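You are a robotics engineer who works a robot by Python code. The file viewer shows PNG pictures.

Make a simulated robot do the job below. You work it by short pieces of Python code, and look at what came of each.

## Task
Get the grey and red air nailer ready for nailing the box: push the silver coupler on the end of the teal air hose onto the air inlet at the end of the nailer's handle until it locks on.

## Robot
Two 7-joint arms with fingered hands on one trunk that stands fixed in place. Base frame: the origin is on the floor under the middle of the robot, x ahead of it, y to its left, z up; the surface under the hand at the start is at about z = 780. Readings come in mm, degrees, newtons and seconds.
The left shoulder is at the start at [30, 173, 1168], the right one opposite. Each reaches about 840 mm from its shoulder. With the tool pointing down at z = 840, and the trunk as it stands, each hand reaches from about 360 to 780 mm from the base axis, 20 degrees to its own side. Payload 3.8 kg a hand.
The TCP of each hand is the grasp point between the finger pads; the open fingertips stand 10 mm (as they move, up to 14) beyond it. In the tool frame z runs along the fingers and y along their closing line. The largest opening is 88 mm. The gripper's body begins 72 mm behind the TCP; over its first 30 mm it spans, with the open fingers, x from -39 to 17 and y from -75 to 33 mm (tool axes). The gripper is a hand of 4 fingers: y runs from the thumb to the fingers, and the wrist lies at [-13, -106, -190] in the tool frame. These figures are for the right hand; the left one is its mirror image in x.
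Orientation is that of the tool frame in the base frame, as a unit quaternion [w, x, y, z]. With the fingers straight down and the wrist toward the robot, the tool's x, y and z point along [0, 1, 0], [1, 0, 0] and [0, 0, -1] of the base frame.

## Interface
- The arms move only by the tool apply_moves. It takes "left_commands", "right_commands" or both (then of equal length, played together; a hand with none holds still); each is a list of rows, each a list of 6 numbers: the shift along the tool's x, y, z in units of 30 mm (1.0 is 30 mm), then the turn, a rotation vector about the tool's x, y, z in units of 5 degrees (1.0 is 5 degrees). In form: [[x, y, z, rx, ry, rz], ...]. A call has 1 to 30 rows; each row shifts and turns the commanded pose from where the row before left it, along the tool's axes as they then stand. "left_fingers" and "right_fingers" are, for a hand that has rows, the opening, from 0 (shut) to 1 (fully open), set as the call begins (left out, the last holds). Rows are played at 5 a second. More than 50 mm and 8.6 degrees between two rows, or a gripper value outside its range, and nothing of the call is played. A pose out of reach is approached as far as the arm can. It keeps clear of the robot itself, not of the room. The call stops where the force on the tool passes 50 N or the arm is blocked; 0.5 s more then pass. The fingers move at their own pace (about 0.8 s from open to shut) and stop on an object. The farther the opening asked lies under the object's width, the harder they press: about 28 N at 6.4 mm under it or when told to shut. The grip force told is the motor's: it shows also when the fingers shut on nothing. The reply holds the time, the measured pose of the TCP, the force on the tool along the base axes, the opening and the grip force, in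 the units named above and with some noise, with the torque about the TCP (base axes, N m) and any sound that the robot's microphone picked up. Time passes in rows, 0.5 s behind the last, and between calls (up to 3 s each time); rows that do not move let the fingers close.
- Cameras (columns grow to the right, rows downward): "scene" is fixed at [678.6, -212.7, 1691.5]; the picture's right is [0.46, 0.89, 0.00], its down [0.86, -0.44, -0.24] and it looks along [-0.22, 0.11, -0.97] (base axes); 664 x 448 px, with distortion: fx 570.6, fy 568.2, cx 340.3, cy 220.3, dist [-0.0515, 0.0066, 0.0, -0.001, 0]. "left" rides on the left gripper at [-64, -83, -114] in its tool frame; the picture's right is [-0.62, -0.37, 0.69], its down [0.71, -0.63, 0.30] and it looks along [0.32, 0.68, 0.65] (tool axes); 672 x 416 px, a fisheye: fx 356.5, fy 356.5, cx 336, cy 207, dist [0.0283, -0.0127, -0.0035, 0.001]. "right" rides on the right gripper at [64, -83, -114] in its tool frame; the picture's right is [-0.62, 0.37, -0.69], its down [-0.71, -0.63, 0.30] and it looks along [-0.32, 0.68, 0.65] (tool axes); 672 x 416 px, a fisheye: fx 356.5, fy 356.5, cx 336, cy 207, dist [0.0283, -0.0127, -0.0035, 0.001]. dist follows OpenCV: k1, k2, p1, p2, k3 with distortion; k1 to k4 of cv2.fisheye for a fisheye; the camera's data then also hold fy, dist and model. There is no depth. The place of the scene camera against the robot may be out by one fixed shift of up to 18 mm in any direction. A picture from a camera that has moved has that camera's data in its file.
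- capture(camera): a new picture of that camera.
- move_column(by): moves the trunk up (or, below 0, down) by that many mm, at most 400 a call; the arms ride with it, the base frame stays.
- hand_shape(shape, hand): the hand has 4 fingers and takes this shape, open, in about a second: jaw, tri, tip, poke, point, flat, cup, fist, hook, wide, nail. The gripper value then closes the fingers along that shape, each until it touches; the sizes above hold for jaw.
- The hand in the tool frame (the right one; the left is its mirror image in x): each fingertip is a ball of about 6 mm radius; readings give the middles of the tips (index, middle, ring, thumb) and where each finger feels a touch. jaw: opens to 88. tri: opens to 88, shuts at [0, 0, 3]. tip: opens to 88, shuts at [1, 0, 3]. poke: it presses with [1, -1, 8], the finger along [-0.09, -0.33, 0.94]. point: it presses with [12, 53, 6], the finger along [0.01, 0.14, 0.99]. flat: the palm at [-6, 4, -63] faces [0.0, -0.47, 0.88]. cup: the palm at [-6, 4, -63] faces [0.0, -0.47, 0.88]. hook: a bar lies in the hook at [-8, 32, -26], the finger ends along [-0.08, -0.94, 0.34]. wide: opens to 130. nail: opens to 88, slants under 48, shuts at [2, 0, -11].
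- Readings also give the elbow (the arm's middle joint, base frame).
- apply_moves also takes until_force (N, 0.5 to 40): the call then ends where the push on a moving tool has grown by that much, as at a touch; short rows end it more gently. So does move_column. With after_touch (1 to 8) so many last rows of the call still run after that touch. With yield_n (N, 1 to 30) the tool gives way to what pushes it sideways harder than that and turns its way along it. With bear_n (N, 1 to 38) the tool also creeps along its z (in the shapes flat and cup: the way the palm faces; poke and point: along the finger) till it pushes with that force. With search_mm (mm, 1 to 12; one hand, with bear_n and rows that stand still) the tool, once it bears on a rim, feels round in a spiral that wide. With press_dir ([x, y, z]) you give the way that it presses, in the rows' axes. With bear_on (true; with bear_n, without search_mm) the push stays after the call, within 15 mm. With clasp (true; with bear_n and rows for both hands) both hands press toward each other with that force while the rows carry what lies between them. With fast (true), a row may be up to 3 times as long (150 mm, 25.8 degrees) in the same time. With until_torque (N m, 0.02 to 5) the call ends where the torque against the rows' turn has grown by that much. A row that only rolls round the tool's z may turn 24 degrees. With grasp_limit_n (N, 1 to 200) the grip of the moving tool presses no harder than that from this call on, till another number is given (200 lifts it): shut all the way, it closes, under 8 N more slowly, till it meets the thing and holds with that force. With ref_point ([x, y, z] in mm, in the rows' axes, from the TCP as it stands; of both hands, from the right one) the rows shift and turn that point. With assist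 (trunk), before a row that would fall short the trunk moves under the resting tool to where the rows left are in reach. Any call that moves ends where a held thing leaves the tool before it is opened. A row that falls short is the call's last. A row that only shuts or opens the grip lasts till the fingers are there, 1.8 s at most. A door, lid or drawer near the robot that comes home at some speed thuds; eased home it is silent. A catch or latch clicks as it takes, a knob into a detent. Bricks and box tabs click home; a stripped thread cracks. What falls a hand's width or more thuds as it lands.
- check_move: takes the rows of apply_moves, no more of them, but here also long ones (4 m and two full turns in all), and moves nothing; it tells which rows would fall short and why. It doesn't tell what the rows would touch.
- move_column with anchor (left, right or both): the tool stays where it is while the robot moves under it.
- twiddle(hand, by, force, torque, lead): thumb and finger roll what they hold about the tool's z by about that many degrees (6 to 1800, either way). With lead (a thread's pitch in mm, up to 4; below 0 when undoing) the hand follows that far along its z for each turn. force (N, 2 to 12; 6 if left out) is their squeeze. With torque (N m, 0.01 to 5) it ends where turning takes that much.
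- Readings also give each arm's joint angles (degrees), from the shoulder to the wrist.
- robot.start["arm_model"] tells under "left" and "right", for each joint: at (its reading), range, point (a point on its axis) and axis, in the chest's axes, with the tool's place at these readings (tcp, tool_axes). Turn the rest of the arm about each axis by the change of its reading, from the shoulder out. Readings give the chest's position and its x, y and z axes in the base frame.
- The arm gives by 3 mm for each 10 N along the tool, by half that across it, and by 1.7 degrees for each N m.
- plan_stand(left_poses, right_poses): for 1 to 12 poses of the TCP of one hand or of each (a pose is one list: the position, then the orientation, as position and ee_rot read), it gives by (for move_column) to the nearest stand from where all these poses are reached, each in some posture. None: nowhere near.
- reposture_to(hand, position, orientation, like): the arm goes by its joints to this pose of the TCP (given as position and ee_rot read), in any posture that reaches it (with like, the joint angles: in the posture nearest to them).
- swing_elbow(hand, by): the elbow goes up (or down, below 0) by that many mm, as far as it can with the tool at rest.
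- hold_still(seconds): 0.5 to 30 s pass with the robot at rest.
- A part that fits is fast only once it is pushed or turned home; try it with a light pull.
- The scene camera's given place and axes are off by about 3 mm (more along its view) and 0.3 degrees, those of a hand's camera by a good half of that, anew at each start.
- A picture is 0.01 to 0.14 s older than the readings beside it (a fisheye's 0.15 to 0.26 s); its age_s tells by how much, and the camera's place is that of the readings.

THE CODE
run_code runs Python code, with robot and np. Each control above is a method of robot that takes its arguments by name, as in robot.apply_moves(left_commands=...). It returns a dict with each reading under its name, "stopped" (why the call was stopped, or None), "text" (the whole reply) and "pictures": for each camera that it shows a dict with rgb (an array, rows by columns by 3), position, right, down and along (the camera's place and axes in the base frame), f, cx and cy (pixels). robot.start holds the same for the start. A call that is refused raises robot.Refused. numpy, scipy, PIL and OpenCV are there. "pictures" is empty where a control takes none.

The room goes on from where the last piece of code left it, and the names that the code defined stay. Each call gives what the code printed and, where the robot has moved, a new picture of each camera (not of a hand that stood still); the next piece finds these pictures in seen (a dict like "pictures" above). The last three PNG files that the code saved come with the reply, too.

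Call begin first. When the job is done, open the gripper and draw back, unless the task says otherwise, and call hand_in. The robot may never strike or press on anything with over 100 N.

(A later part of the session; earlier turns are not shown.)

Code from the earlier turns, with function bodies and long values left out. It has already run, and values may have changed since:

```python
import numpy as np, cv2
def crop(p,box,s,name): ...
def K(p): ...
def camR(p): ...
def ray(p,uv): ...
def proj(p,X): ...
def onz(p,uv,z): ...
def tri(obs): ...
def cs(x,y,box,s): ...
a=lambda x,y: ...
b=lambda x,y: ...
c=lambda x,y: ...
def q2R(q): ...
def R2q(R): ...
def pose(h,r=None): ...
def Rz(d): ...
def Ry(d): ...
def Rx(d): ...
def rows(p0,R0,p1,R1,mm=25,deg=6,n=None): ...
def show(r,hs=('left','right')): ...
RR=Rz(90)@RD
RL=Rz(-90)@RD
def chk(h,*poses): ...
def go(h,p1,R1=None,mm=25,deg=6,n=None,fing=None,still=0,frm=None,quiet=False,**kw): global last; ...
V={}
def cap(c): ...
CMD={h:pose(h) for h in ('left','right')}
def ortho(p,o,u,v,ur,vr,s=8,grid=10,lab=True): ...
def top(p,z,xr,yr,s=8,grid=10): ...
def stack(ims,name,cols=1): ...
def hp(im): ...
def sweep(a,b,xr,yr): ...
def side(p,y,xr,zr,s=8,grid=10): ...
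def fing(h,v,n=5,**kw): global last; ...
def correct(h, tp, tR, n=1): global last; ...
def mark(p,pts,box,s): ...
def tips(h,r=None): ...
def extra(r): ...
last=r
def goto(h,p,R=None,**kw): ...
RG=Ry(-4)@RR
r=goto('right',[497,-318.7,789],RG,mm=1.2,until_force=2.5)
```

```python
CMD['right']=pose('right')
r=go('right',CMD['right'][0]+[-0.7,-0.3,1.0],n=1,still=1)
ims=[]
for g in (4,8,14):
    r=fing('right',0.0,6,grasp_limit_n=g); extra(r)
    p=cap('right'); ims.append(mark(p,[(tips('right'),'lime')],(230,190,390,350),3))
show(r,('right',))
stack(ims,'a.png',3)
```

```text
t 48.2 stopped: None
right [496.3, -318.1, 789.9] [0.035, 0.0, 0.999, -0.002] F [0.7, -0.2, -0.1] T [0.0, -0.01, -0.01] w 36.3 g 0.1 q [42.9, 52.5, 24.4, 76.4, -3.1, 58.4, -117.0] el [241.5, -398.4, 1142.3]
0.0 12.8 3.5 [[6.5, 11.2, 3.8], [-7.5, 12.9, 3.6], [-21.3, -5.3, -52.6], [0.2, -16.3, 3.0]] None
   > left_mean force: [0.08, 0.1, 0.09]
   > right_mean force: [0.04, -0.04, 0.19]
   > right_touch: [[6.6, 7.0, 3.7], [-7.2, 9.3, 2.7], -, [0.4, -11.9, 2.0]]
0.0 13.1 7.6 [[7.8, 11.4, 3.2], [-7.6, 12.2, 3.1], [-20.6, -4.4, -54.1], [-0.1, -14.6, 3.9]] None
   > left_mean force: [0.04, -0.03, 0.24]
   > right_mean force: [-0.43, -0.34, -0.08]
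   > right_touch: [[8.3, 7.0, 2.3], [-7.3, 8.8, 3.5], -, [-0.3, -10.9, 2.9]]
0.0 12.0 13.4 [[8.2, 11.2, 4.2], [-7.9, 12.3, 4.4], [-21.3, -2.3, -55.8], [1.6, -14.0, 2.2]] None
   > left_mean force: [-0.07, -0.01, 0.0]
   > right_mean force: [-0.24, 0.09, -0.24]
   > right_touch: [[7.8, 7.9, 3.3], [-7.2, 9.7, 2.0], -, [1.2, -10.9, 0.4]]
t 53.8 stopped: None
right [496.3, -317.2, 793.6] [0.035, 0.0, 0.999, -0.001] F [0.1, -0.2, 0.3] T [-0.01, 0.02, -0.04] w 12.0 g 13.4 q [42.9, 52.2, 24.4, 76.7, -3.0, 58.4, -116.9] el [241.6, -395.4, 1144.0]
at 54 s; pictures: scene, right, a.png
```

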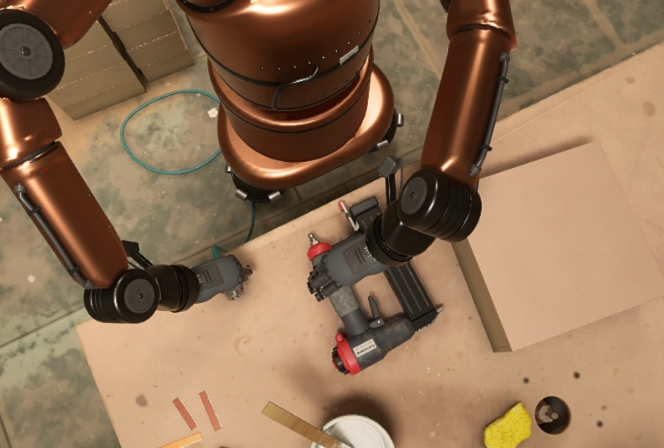

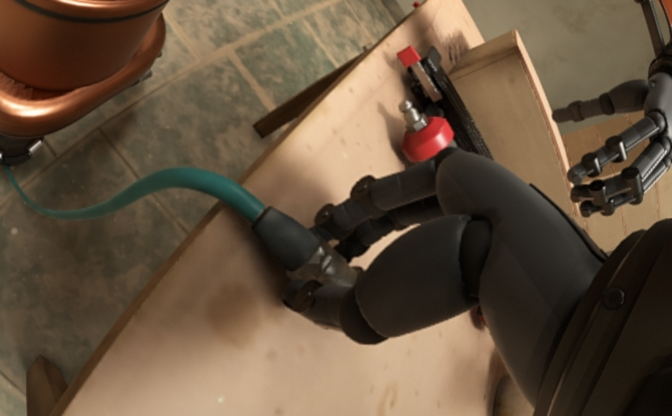

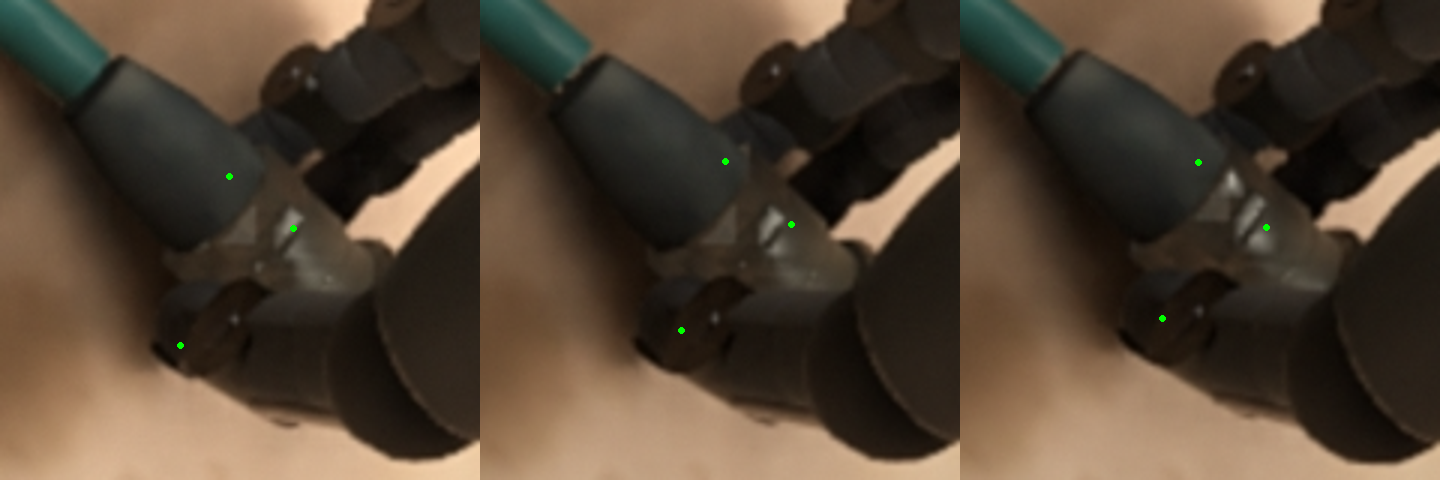

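```python
r=goto('right',pose('right')[0]+[0,0,10],RG,mm=2.5,still=3); extra(r); print(r['right_fingertips'])
ims=[mark(cap('right'),[(tips('right'),'lime')],(230,190,390,350),3)]
if not r['stopped']:
    r=go('right',CMD['right'][0]+[0,0,20],RG,mm=5,still=3); extra(r); print(r['right_fingertips'])
ims.append(mark(cap('right'),[(tips('right'),'lime')],(230,190,390,350),3))
ims.append(mark(cap('left'),[(tips('right'),'lime')],(330,20,450,140),4))
stack(ims,'a.png',3)
```

```text
t 55.5 stopped: None
right [496.8, -318.1, 801.9] [0.036, 0.0, 0.999, -0.001] F [0.3, 0.3, -1.3] T [0.0, -0.04, -0.01] w 12.0 g 14.1 q [42.8, 51.1, 24.7, 77.0, -2.8, 59.1, -116.5] el [239.3, -398.6, 1144.8]
   > left_mean force: [0.03, -0.06, -0.09]
   > right_mean force: [0.07, 0.28, -1.16]
   > right_touch: [[7.0, 6.8, 3.4], [-7.1, 9.2, 2.5], -, [-0.1, -10.9, 0.7]]
[[6.8, 11.0, 4.0], [-7.9, 12.3, 4.4], [-21.3, -2.3, -55.8], [-0.3, -13.3, 1.6]]
t 57.1 stopped: None
right [496.1, -317.8, 821.5] [0.036, 0.0, 0.999, -0.001] F [0.1, 0.3, -0.4] T [0.02, -0.02, -0.01] w 12.0 g 14.5 q [42.7, 48.8, 25.2, 77.5, -2.3, 60.6, -115.6] el [233.4, -396.8, 1159.0]
   > left_mean force: [-0.12, -0.39, 0.16]
   > right_mean force: [-0.35, 0.44, -1.09]
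   > right_touch: [[6.8, 8.1, 2.9], [-6.3, 8.2, 2.2], -, [-0.2, -10.4, 1.5]]
[[7.1, 10.8, 4.1], [-7.9, 12.3, 4.4], [-21.3, -2.3, -55.8], [-0.3, -13.3, 1.6]]
at 57 s; pictures: scene, right, a.png
```

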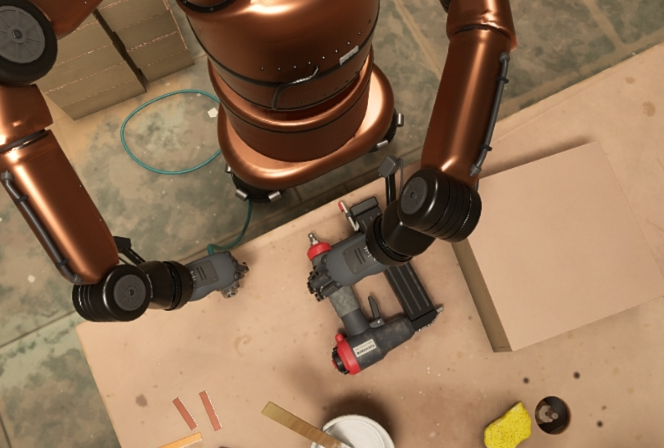

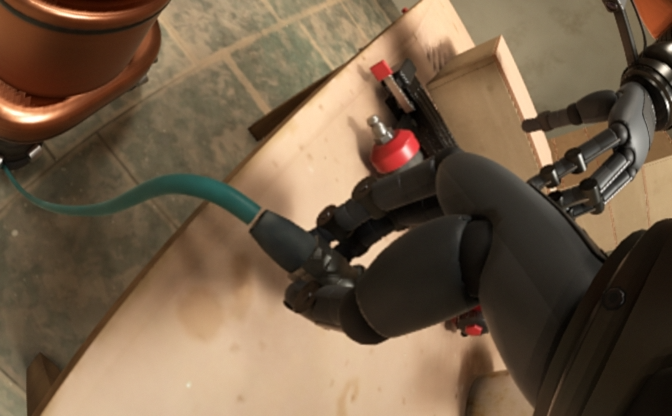

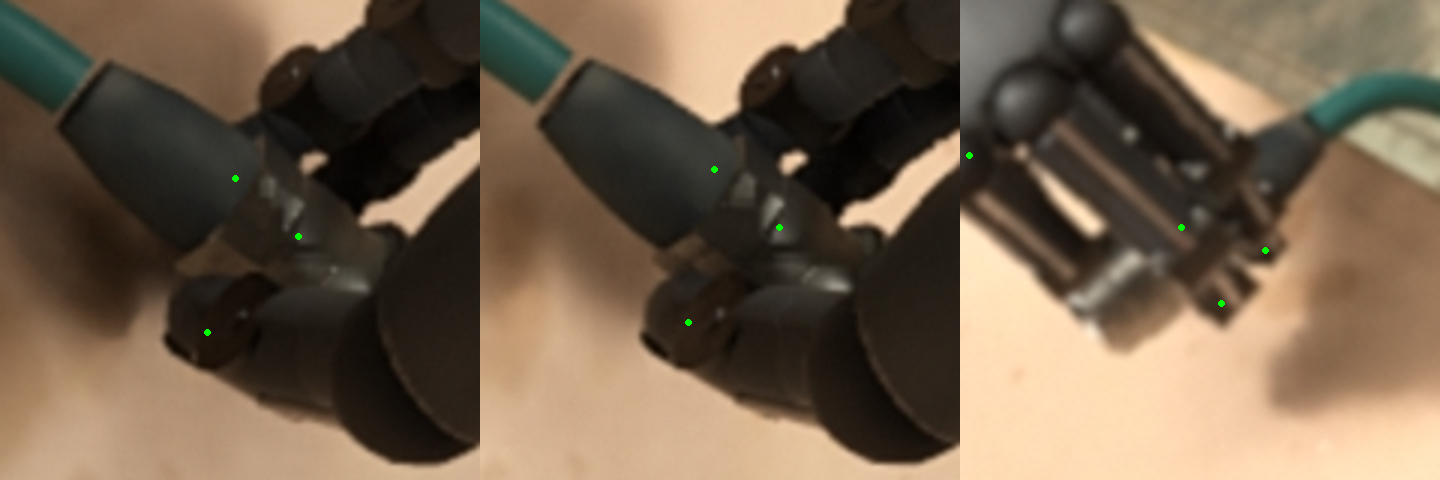

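```python
r=go('right',CMD['right'][0]+[0,0,-17],RG,mm=5,still=1)
ims=[]
for g in (20,26,200):
    r=fing('right',0.0,4,grasp_limit_n=g); extra(r)
    p=cap('right'); ims.append(mark(p,[(tips('right'),'lime')],(230,190,390,350),3))
    if r['stopped']: break
show(r,('right',))
stack(ims,'a.png',3)
```

```text
t 58.4 stopped: None
right [496.1, -317.5, 803.6] [0.036, 0.0, 0.999, -0.001] F [-0.1, -0.3, -1.2] T [-0.02, -0.02, 0.02] w 12.0 g 14.1 q [42.9, 50.7, 24.8, 77.1, -2.8, 59.3, -116.3] el [240.9, -400.3, 1148.8]
0.0 4.8 19.7 [[10.6, 1.7, 0.9], [-7.5, 2.3, -0.2], [-21.3, -2.3, -55.8], [1.1, -5.0, 0.5]] None
   > left_mean force: [0.09, 0.0, 0.25]
   > right_mean force: [0.04, 0.24, -1.19]
   > right_touch: [[12.0, 8.3, -13.4], [-9.3, 4.5, -4.4], [-23.6, 7.8, -27.2], [0.6, -8.1, -11.1]]
0.0 4.0 25.9 [[6.6, 3.2, 1.9], [-7.5, -1.3, -1.2], [-21.3, -2.3, -55.8], [-0.9, -3.1, -0.5]] None
   > left_mean force: [0.29, 0.04, -0.04]
   > right_mean force: [0.15, 0.07, -1.51]
   > right_touch: [[9.5, 10.0, -14.0], [-10.2, 11.0, -9.6], [-23.4, 5.6, -28.0], [-0.5, -6.5, -8.9]]
0.0 3.6 28.3 [[5.9, 3.0, 2.4], [-7.4, -0.7, -1.3], [-21.3, -2.3, -55.8], [-0.9, -3.1, -0.5]] None
   > left_mean force: [0.05, -0.25, 0.16]
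   > right_mean force: [-0.26, 0.11, -0.86]
   > right_touch: [[7.6, 10.4, -14.3], [-6.9, 9.5, -10.0], [-22.7, 6.0, -27.8], [0.4, -5.9, -7.5]]
t 61.7 stopped: None
right [496.2, -317.4, 803.7] [0.036, 0.0, 0.999, -0.001] F [0.5, -0.6, -1.7] T [0.0, -0.03, 0.0] w 3.6 g 28.3 q [42.9, 50.7, 24.8, 77.1, -2.8, 59.3, -116.3] el [240.9, -400.3, 1148.8]
at 62 s; pictures: scene, right, a.png
```

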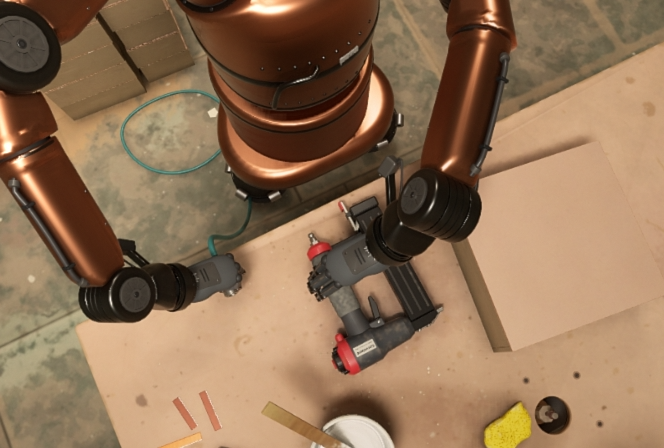

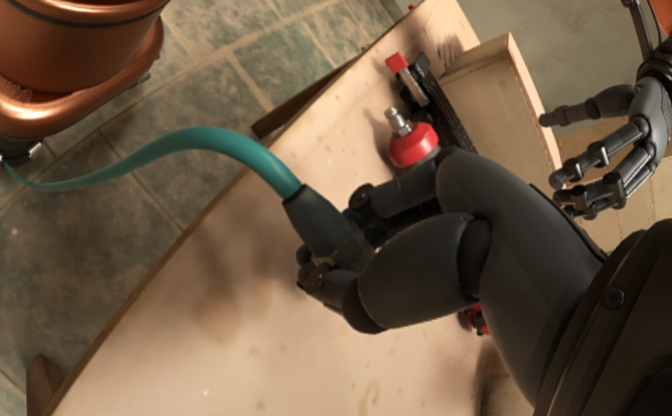

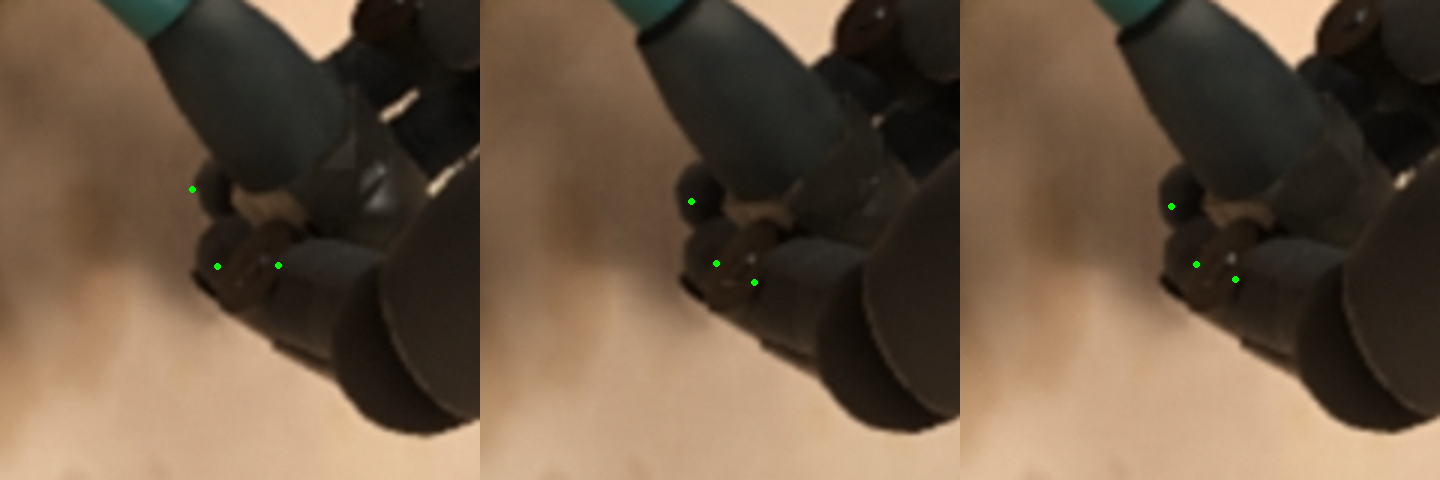

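```python
def snap(name,cams=('left','right'),hold=0.5):
    global last
    r=robot.hold_still(seconds=hold); last=r
    for c in cams:
        p=cap(c); p['R']=pose('right',r); p['L']=pose('left',r); V[name+c[0]]=p
    return r
r=go('right',[490,-310,830],RG,mm=10,still=0)
r=go('right',[445,-240,850],RR,mm=12,still=1); extra(r)
r=snap('A',('left','right','scene')); extra(r)
def tl(p,pt,h='R'): return p[h][0]+np.array(pt,float)@p[h][1].T
u=proj(V['Al'],tl(V['Al'],[-15,0,-15]))[0]; print(u)
crop(V['Al'],(int(u[0]-80),max(0,int(u[1]-70)),int(u[0]+80),int(u[1]+70)),6,'a.png')
u=proj(V['As'],tl(V['As'],[-15,0,-15]))[0]; print(u)
crop(V['As'],(int(u[0]-60),int(u[1]-50),int(u[0]+70),int(u[1]+50)),7,'b.png')
```

```text
t 62.8 stopped: None
right [489.0, -311.1, 828.3] [0.033, 0.0, 0.999, 0.0] F [0.0, 0.6, -0.7] T [0.05, -0.02, -0.01] w 3.9 g 27.8 q [42.8, 47.2, 25.5, 80.0, -2.0, 59.9, -114.9] el [230.3, -396.2, 1165.9]
t 64.7 stopped: None
right [445.0, -241.9, 849.6] [0.0, 0.0, 1.0, 0.002] F [0.0, -0.6, -0.7] T [-0.04, -0.05, 0.04] w 4.1 g 27.8 q [40.2, 38.8, 26.6, 97.8, -0.1, 51.9, -107.9] el [213.3, -381.2, 1210.5]
   > right_touch: [[7.4, 9.5, -15.4], [-12.4, 11.3, -9.8], [-23.4, 4.8, -29.0], [-1.0, -5.3, -7.3]]
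   > left_mean force: [0.15, 0.35, 0.0]
   > right_mean force: [-0.44, -0.17, -1.12]
   > right_touch: [[8.0, 10.1, -14.5], [-11.9, 11.2, -9.5], [-23.3, 6.0, -28.9], [-0.8, -5.1, -7.6]]
[445.51  46.28]
[255.68 237.46]
at 65 s; pictures: scene, right, a.png, b.png
```

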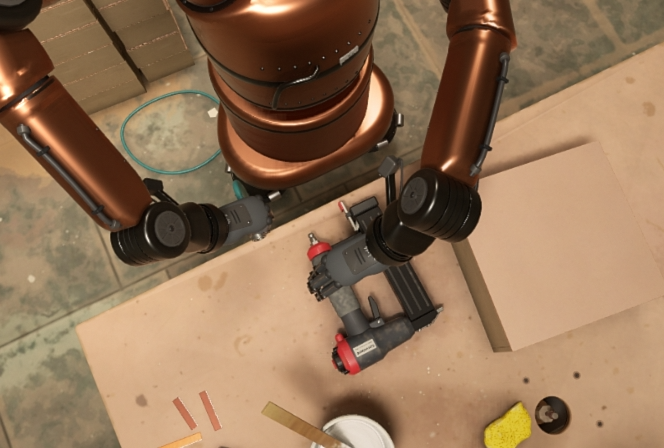

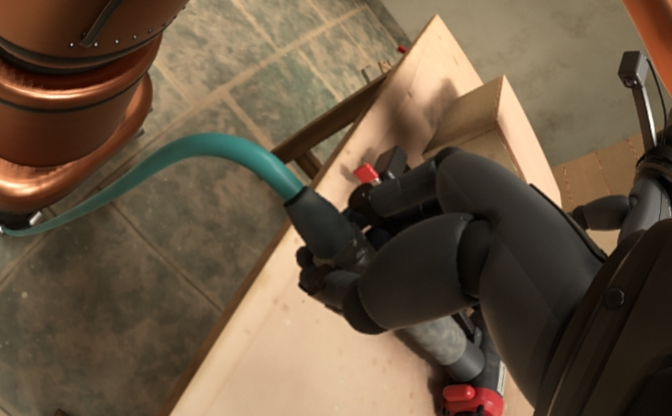

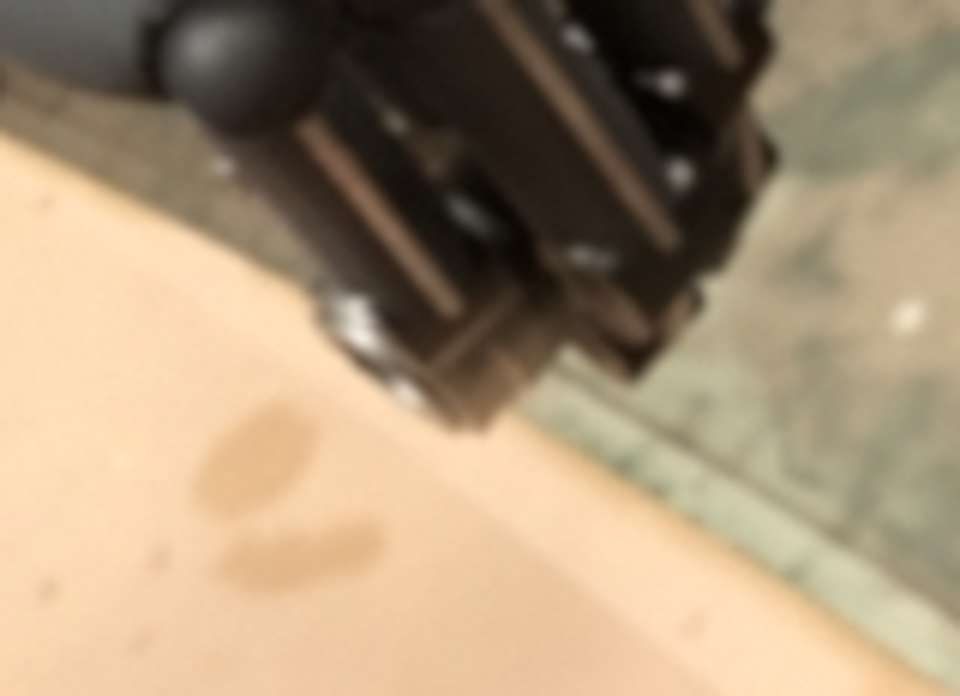

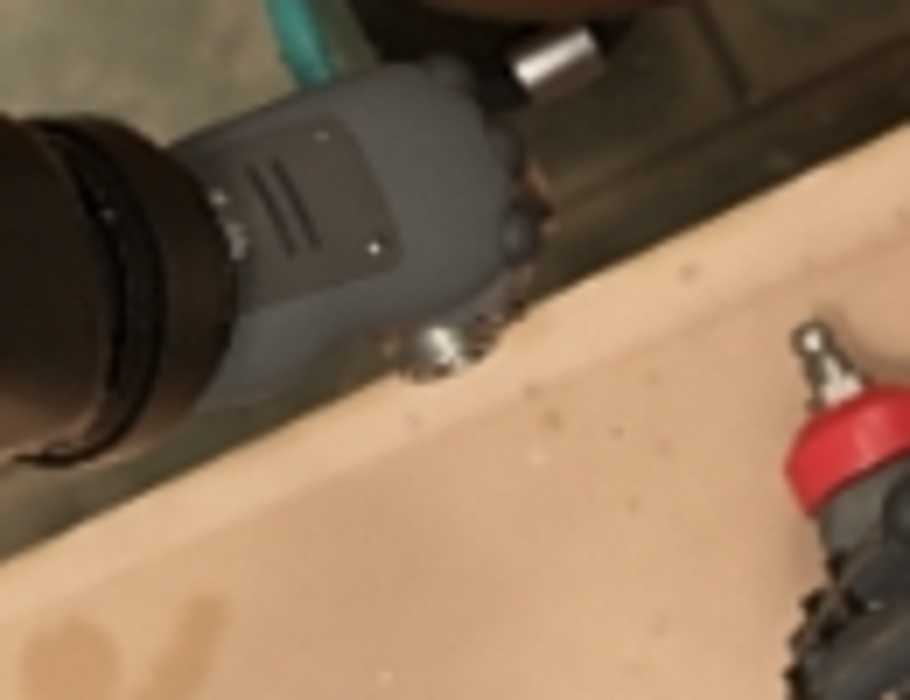

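```python
r=go('right',[425,-260,840],RR,mm=12,still=0)
r=goto('left',[555,-167.5,850],RL,mm=15,still=2,fing=0.8)
r=snap('B',('left','right'))
print(tips('left'))
r=goto('left',[554,-167.5,825],RL,mm=6,still=2,until_force=4)
r=snap('C',('left','right'))
print(tips('left'))
stack([top(V[k],804,(475,560),(-195,-140),7) for k in ('l2','Bl','Cl','Cr')],'a.png',2)
```

```text
t 66.5 stopped: None
right [424.6, -259.8, 839.0] [-0.001, 0.0, 1.0, 0.003] F [-0.6, -1.2, -1.1] T [-0.02, -0.07, -0.04] w 4.1 g 28.5 q [44.2, 37.7, 26.6, 100.7, 0.1, 51.1, -111.6] el [199.3, -386.8, 1212.2]
t 67.9 stopped: None
left [557.4, -165.4, 849.5] [0.0, 1.0, -0.001, -0.002] F [-1.2, -0.1, 0.3] T [-0.04, -0.01, 0.01] w 69.4 g 0.0 q [-4.2, 80.3, 46.1, 52.2, -36.7, 53.4, -54.7] el [348.9, 137.0, 1084.3]
[[ 552.51 -206.59  847.02]
 [ 566.71 -206.82  846.66]
 [ 580.62 -206.95  849.41]
 [ 557.17 -123.3   846.  ]]
t 70.2 stopped: None
left [553.2, -169.6, 825.0] [0.003, 1.0, 0.0, 0.001] F [0.1, 0.9, 1.5] T [-0.01, -0.02, 0.0] w 70.4 g 0.0 q [-3.4, 82.1, 45.2, 53.6, -37.3, 50.3, -55.2] el [350.7, 135.7, 1072.7]
[[ 548.41 -210.92  822.64]
 [ 562.61 -211.12  822.37]
 [ 576.5  -211.2   825.2 ]
 [ 552.91 -127.62  821.15]]
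at 71 s; pictures: scene, right, left, a.png
```

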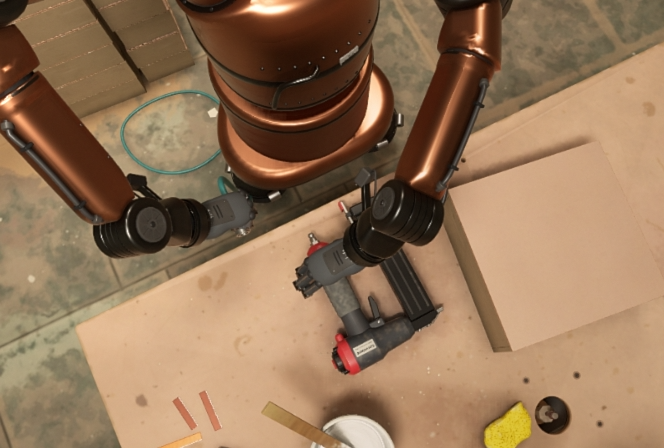

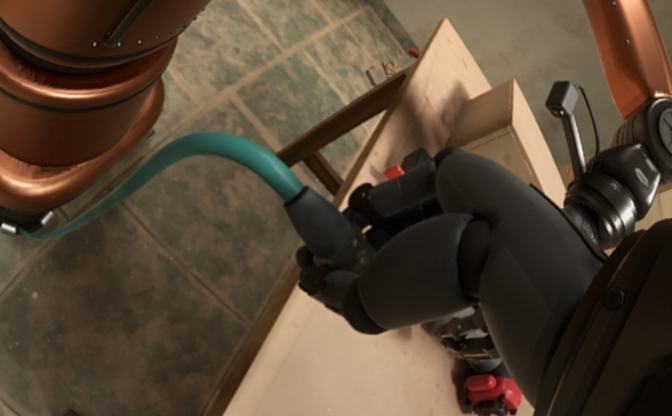

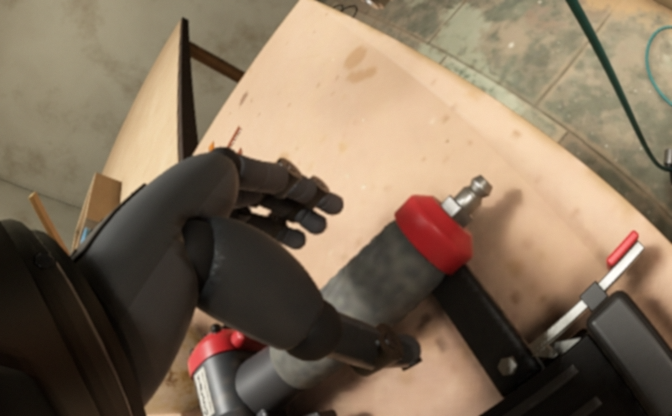

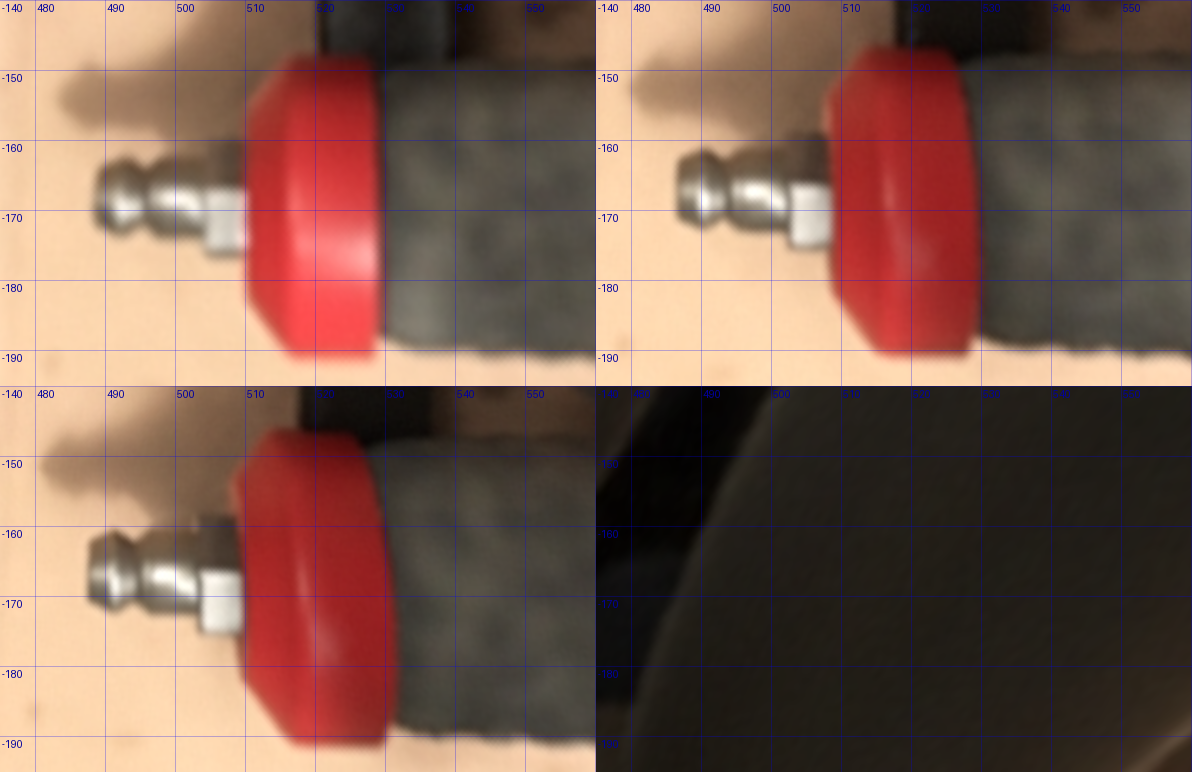

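```python
for i in range(5):
    r=robot.hold_still(seconds=0.5); print(r['left_position'],r['left_ee_rot'],r['right_position'],r['right_ee_rot'])
last=r
r=goto('left',[554,-167.5,803],RL,mm=4,still=2,until_force=4); extra(r)
r=snap('D',('left',)); show(r,('left',)); print(tips('left'))
```

```text
[553.2, -169.7, 825.1] [0.003, 1.0, 0.0, 0.001] [424.9, -259.9, 838.9] [-0.001, 0.0, 1.0, 0.002]
[553.2, -169.7, 825.1] [0.003, 1.0, 0.0, 0.001] [424.9, -259.9, 838.9] [-0.001, 0.0, 1.0, 0.002]
[553.2, -169.7, 825.1] [0.003, 1.0, 0.0, 0.001] [424.9, -260.0, 838.9] [-0.001, 0.0, 1.0, 0.002]
[553.2, -169.7, 825.1] [0.003, 1.0, 0.0, 0.001] [424.9, -260.0, 838.9] [-0.001, 0.0, 1.0, 0.002]
[553.2, -169.7, 825.1] [0.003, 1.0, 0.0, 0.001] [424.9, -260.0, 838.9] [-0.001, 0.0, 1.0, 0.002]
t 75.0 stopped: None
left [553.5, -166.2, 803.5] [-0.002, 1.0, -0.002, 0.003] F [-0.3, 0.3, 0.2] T [0.04, -0.01, 0.01] w 70.4 g 0.1 q [-3.0, 83.9, 44.3, 53.1, -37.7, 48.9, -56.3] el [351.8, 136.2, 1059.8]
   > left_mean force: [-0.09, 0.09, -0.32]
   > right_mean force: [-0.07, 0.58, -1.21]
   > right_touch: [[7.8, 9.5, -13.9], [-11.0, 10.9, -10.3], [-23.1, 5.8, -28.6], [-0.5, -4.7, -6.5]]
t 75.5 stopped: None
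left [553.4, -166.3, 803.5] [-0.002, 1.0, -0.002, 0.003] F [0.0, 0.6, -0.3] T [0.01, 0.0, 0.02] w 70.4 g 0.0 q [-3.0, 83.9, 44.3, 53.2, -37.7, 48.9, -56.3] el [351.8, 136.2, 1059.8]
[[ 548.45 -207.47  800.61]
 [ 562.65 -207.73  800.39]
 [ 576.54 -207.89  803.27]
 [ 553.29 -124.18  799.97]]
at 76 s; pictures: scene, left
```

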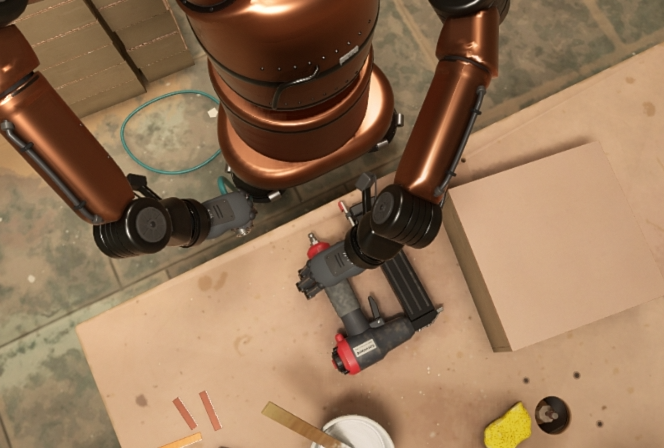

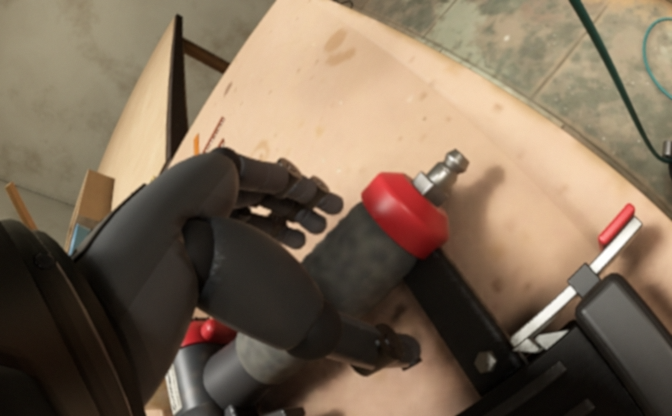

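```python
r=go('right',[420,-180,805],RR,mm=12,still=1); r=snap('E',('left','right','scene')); extra(r)
r=go('right',[425,-185,805],Rz(35)@RR,mm=12,deg=4,still=1); r=snap('F'); extra(r)
r=go('right',[425,-180,800],Rz(25)@Ry(-22)@RR,mm=12,deg=4,still=1); r=snap('G'); extra(r)
def near(p,X,w=60,h=50,s=5,pts=[]):
    u=proj(p,X)[0]; box=(int(u[0]-w),int(u[1]-h),int(u[0]+w),int(u[1]+h)); print('box',box,'s',s)
    return mark(p,pts,box,s)
stack([near(V[k],tl(V[k],[-20,0,-15])) for k in ('El','Fl','Gl')],'a.png',2)
stack([mark(V[k],[],(250,150,400,300),3) for k in ('Er','Fr','Gr')],'b.png',3)
```

```text
t 77.5 stopped: None
right [419.4, -181.6, 803.4] [-0.001, 0.0, 1.0, 0.002] F [-0.6, -0.2, -1.0] T [-0.02, -0.02, 0.0] w 4.1 g 28.0 q [36.9, 42.2, 25.8, 108.2, -1.0, 37.5, -105.6] el [230.0, -371.1, 1200.1]
   > left_mean force: [0.0, -0.11, 0.1]
   > right_mean force: [-0.21, 0.24, -0.94]
   > right_touch: [[7.4, 9.2, -13.4], [-10.7, 11.2, -10.3], [-23.1, 7.0, -29.0], [-0.9, -5.4, -6.1]]
t 80.3 stopped: None
right [425.5, -185.2, 804.3] [0.0, -0.302, 0.953, 0.002] F [0.1, 0.2, -1.2] T [-0.03, -0.05, -0.01] w 4.1 g 28.3 q [30.9, 50.2, 26.8, 93.4, -14.0, 63.3, -121.4] el [269.5, -351.2, 1168.4]
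   > left_mean force: [-0.08, 0.4, -0.07]
   > right_mean force: [0.0, 0.0, -1.29]
   > right_touch: [[8.1, 8.5, -14.0], [-11.0, 11.1, -9.9], [-23.0, 5.9, -29.1], [-2.3, -5.1, -6.3]]
t 82.7 stopped: None
right [425.6, -181.0, 800.4] [0.186, -0.21, 0.959, 0.042] F [-0.2, -0.1, -0.9] T [0.03, -0.01, 0.0] w 4.1 g 27.7 q [49.0, 45.8, 37.5, 110.9, -7.6, 36.8, -135.4] el [209.5, -407.4, 1171.5]
   > left_mean force: [-0.2, -0.44, 0.12]
   > right_mean force: [0.02, -0.13, -0.81]
   > right_touch: [[8.1, 8.7, -13.7], [-10.9, 10.7, -10.3], [-23.6, 7.0, -28.8], [-2.3, -5.3, -6.1]]
box (437, -21, 557, 78) s 5
box (445, -12, 565, 87) s 5
box (446, -26, 566, 73) s 5
at 83 s; pictures: scene, right, a.png, b.png
```

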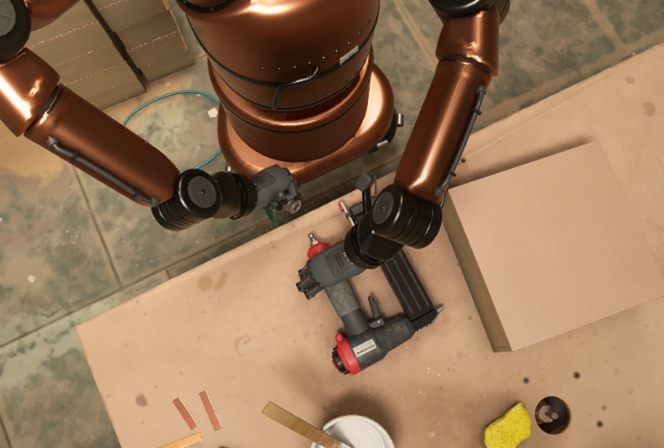

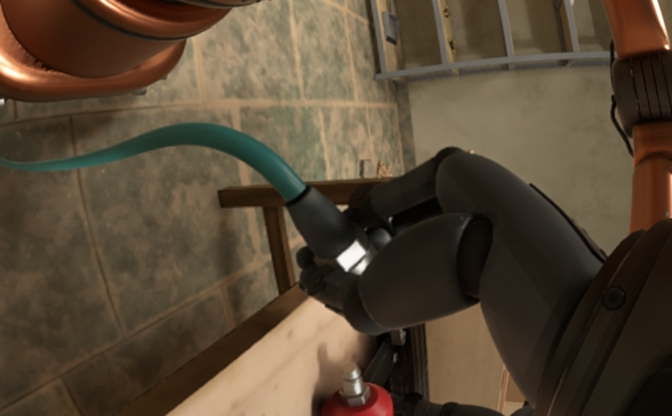

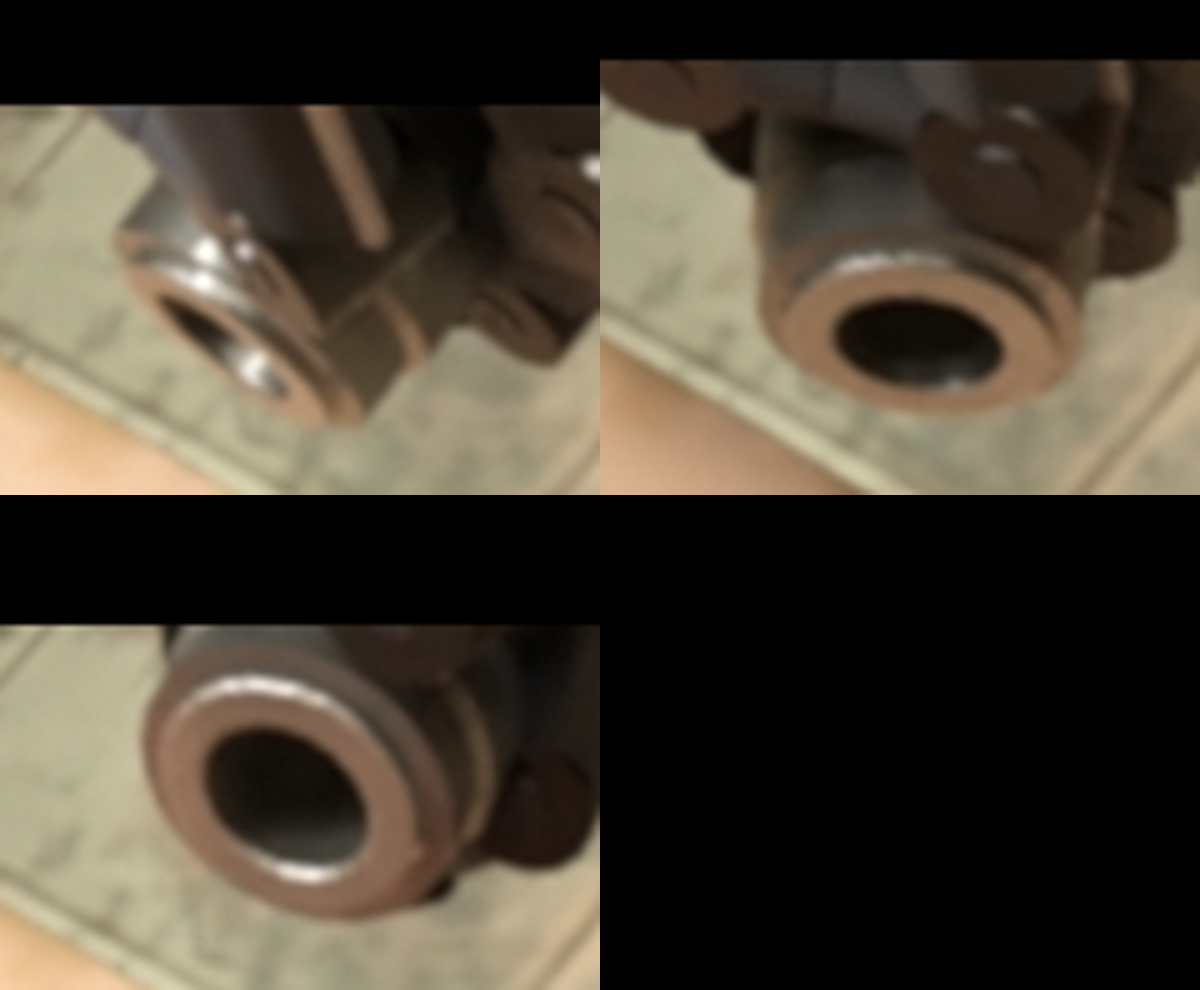

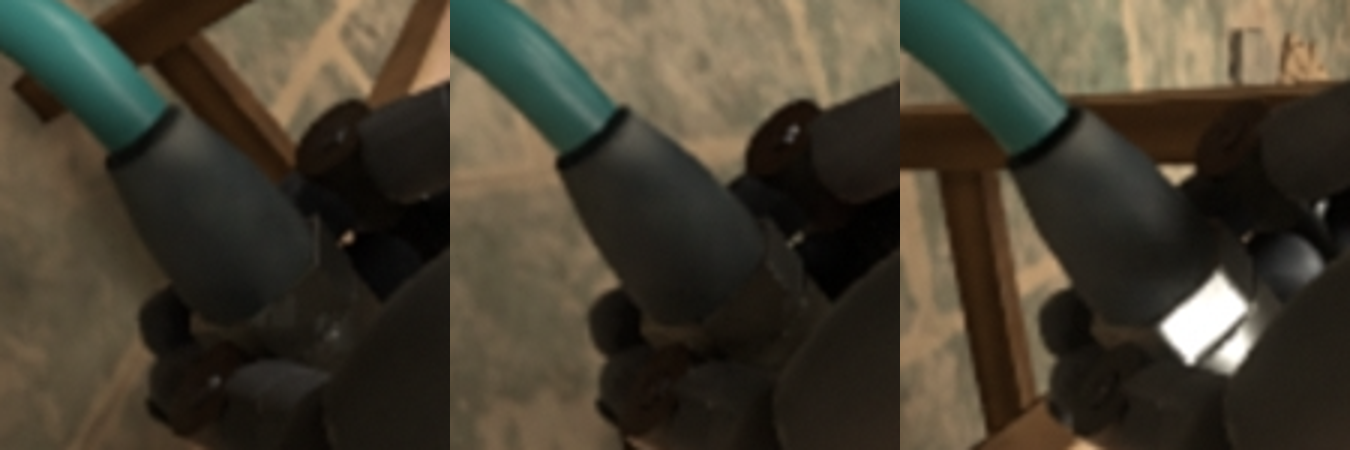

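```python
from scipy.optimize import least_squares
obs={'El':[cs(x,y,(437,-21),5) for x,y in [(157,297),(200,305),(245,338),(280,375),(288,395),(255,390),(215,362),(175,325)]],
'Fl':[cs(x-600,y,(445,-12),5) for x,y in [(834,336),(860,308),(915,298),(970,312),(1004,350),(980,381),(925,392),(865,375)]],
'Gl':[cs(x,y-495,(446,-26),5) for x,y in [(205,775),(222,739),(265,726),(325,745),(360,785),(370,825),(350,870),(305,885),(255,866),(218,825)]]}
def basis(n):
    n=n/np.linalg.norm(n);u=np.cross(n,[0,0,1.]);u/=np.linalg.norm(u);return n,u,np.cross(n,u)
def circ(c,n,r,N=180):
    n,u,v=basis(np.array(n,float));t=np.linspace(0,2*np.pi,N,endpoint=False)[:,None]
    return np.array(c)+r*(np.cos(t)*u+np.sin(t)*v)
def res(x):
    c=x[:3];n=np.array([-1,x[3],x[4]]);out=[]
    for i,(k,pts) in enumerate(obs.items()):
        off=x[6+3*i:9+3*i]
        uv=proj(V[k],tl(V[k],circ(c,n,x[5],720))+off)
        out+=[np.min(np.linalg.norm(uv-np.array(q),axis=1)) for q in pts]
        out+=list(off/0.8*0.4)
    return np.array(out)
s=least_squares(res,np.r_[-33,0,-15,0,0,6,np.zeros(9)],diff_step=None,x_scale=np.r_[1,1,1,.05,.05,.5,np.ones(9)])
print(s.x,s.cost,np.degrees(np.arctan(s.x[3:5])))
cm=s.x[:3];cn=basis(np.array([-1,s.x[3],s.x[4]]))[0]
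def model(c,n):
    return [(circ(c,n,s.x[5],16),'lime'),(circ(c-n*2,n,12,24),'red'),(circ(c-n*19.5,n,12.4,24),'cyan'),(circ(c-n*43.5,n,9.5,16),'yellow'),(circ(c-n*67.5,n,5.5,12),'magenta')]
def mv(p,m): return [(tl(p,X),c) for X,c in m]
stack([near(V[k],tl(V[k],[-20,0,-15]),pts=mv(V[k],model(cm,cn))) for k in ('El','Fl','Gl')]+[mark(V['Gr'],mv(V['Gr'],model(cm,cn)),(260,160,400,290),4)],'a.png',2)
```

```text
[-31.47   3.04 -16.72   0.02   0.05   6.14   0.03  -0.88   0.69  -0.7   -1.07  -0.63   0.43   1.68   0.37] 3.4106480610945598 [0.91 2.95]
box (437, -21, 557, 78) s 5
box (445, -12, 565, 87) s 5
box (446, -26, 566, 73) s 5
at 83 s; pictures: a.png
```

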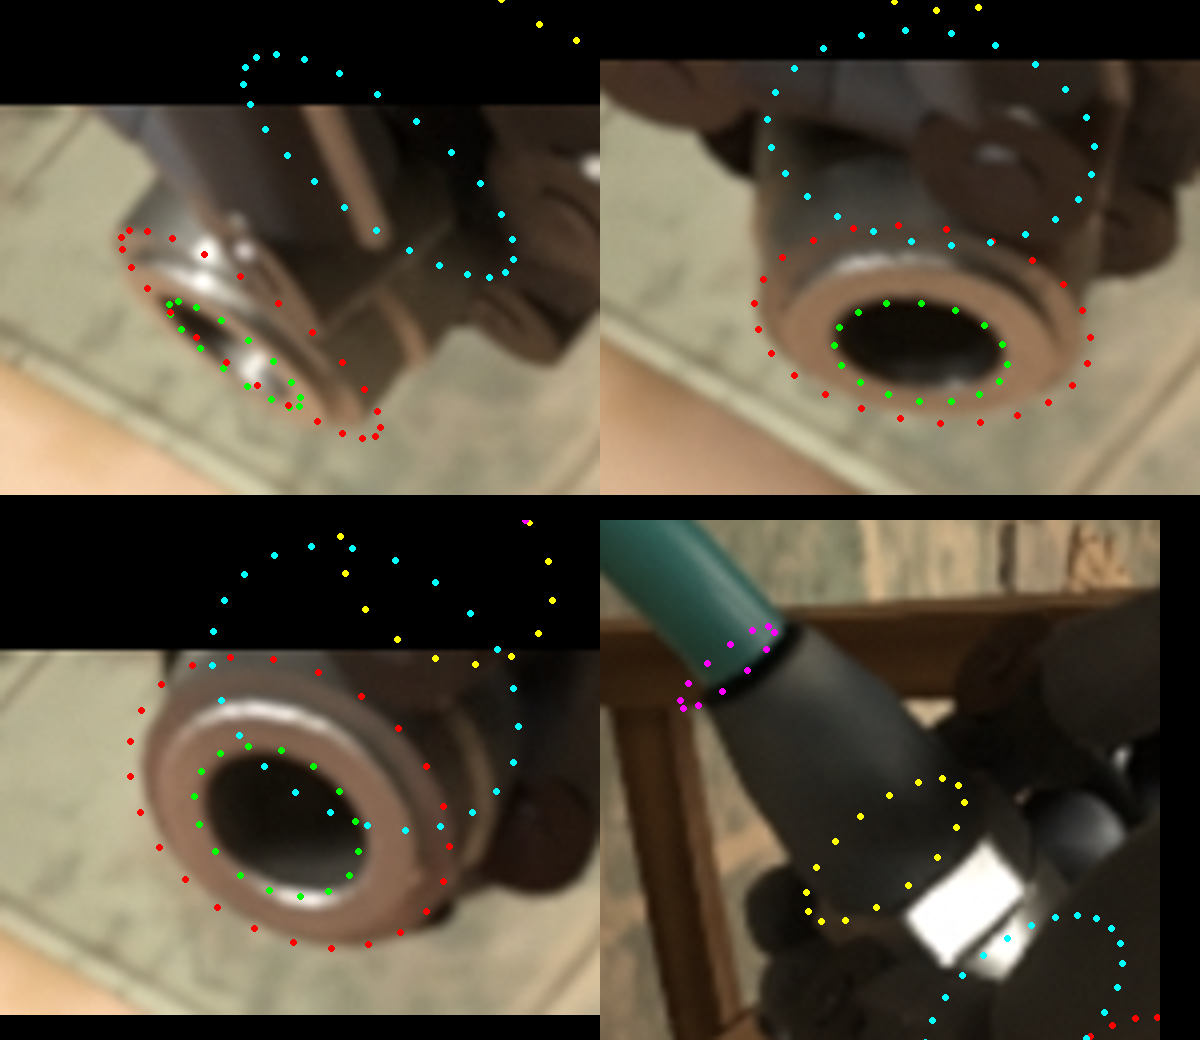

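```python
r=go('right',[430,-230,820],RR,mm=12,deg=4)
r=go('right',[480,-290,815],RR,mm=12,still=1)
r=goto('left',[554,-167.3,795],RL,mm=3,still=2,until_force=4); extra(r)
r=snap('H')
r=fing('left',0.55,3); extra(r)
r=fing('left',0.0,6,grasp_limit_n=10); extra(r); show(r,('left',))
r=snap('I')
stack([top(V[k],804,(475,560),(-195,-140),7) for k in ('Hl','Hr','Il','Ir')],'a.png',2)
```

```text
t 85.5 stopped: None
right [429.9, -230.9, 819.9] [-0.002, 0.0, 1.0, 0.0] F [1.3, 0.5, -0.9] T [-0.02, 0.01, -0.03] w 4.1 g 28.4 q [41.2, 40.9, 26.5, 102.1, -1.6, 46.1, -108.4] el [214.0, -382.5, 1201.7]
t 87.6 stopped: None
right [480.0, -291.8, 813.9] [-0.002, 0.0, 1.0, 0.0] F [-0.2, 1.4, -1.8] T [-0.01, -0.02, -0.01] w 4.1 g 28.2 q [41.2, 48.7, 25.0, 81.8, -3.4, 59.3, -111.0] el [236.7, -389.0, 1160.4]
t 88.7 stopped: None
left [554.8, -167.8, 795.4] [-0.001, 1.0, 0.002, -0.003] F [0.5, -0.1, 0.0] T [0.01, -0.02, 0.03] w 70.4 g 0.1 q [-3.0, 85.1, 44.3, 51.9, -37.4, 49.0, -56.6] el [348.9, 134.9, 1057.2]
   > left_mean force: [-0.13, -0.33, 0.1]
   > right_mean force: [-0.26, -0.22, -0.84]
   > right_touch: [[7.7, 8.9, -13.8], [-11.3, 10.6, -10.0], [-22.7, 6.0, -29.1], [-2.5, -5.9, -5.0]]
0.55 47.4 0.1 [[-5.1, 30.8, 3.0], [9.9, 29.3, 2.9], [23.1, 30.8, 0.4], [0.2, -29.6, 2.9]] None
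   > left_mean force: [-0.14, -0.03, 0.06]
   > right_mean force: [0.18, -0.14, -1.28]
   > right_touch: [[8.3, 8.8, -14.2], [-10.9, 11.5, -9.8], [-23.2, 5.6, -29.6], [-2.2, -4.9, -5.4]]
0.0 28.1 9.6 [[-5.8, 17.9, 3.8], [8.1, 18.9, 3.2], [22.6, 21.0, -0.5], [0.5, -17.9, 1.4]] None
   > left_mean force: [0.08, -0.56, -0.13]
   > left_touch: [[-5.8, 15.9, -1.1], [9.2, 15.5, -0.2], [23.7, 17.1, -2.5], [-0.7, -16.3, -3.8]]
   > right_mean force: [-0.21, -0.08, -1.25]
   > right_touch: [[8.4, 9.6, -13.5], [-10.8, 11.4, -10.6], [-22.9, 5.8, -28.4], [-2.1, -4.7, -5.1]]
t 93.3 stopped: None
left [554.9, -167.4, 795.1] [-0.001, 1.0, 0.002, -0.003] F [0.4, -0.5, 0.3] T [-0.03, 0.01, -0.03] w 28.1 g 9.6 q [-2.9, 85.1, 44.3, 52.2, -37.4, 48.9, -56.6] el [351.9, 135.0, 1056.8]
at 94 s; pictures: scene, right, left, a.png
```

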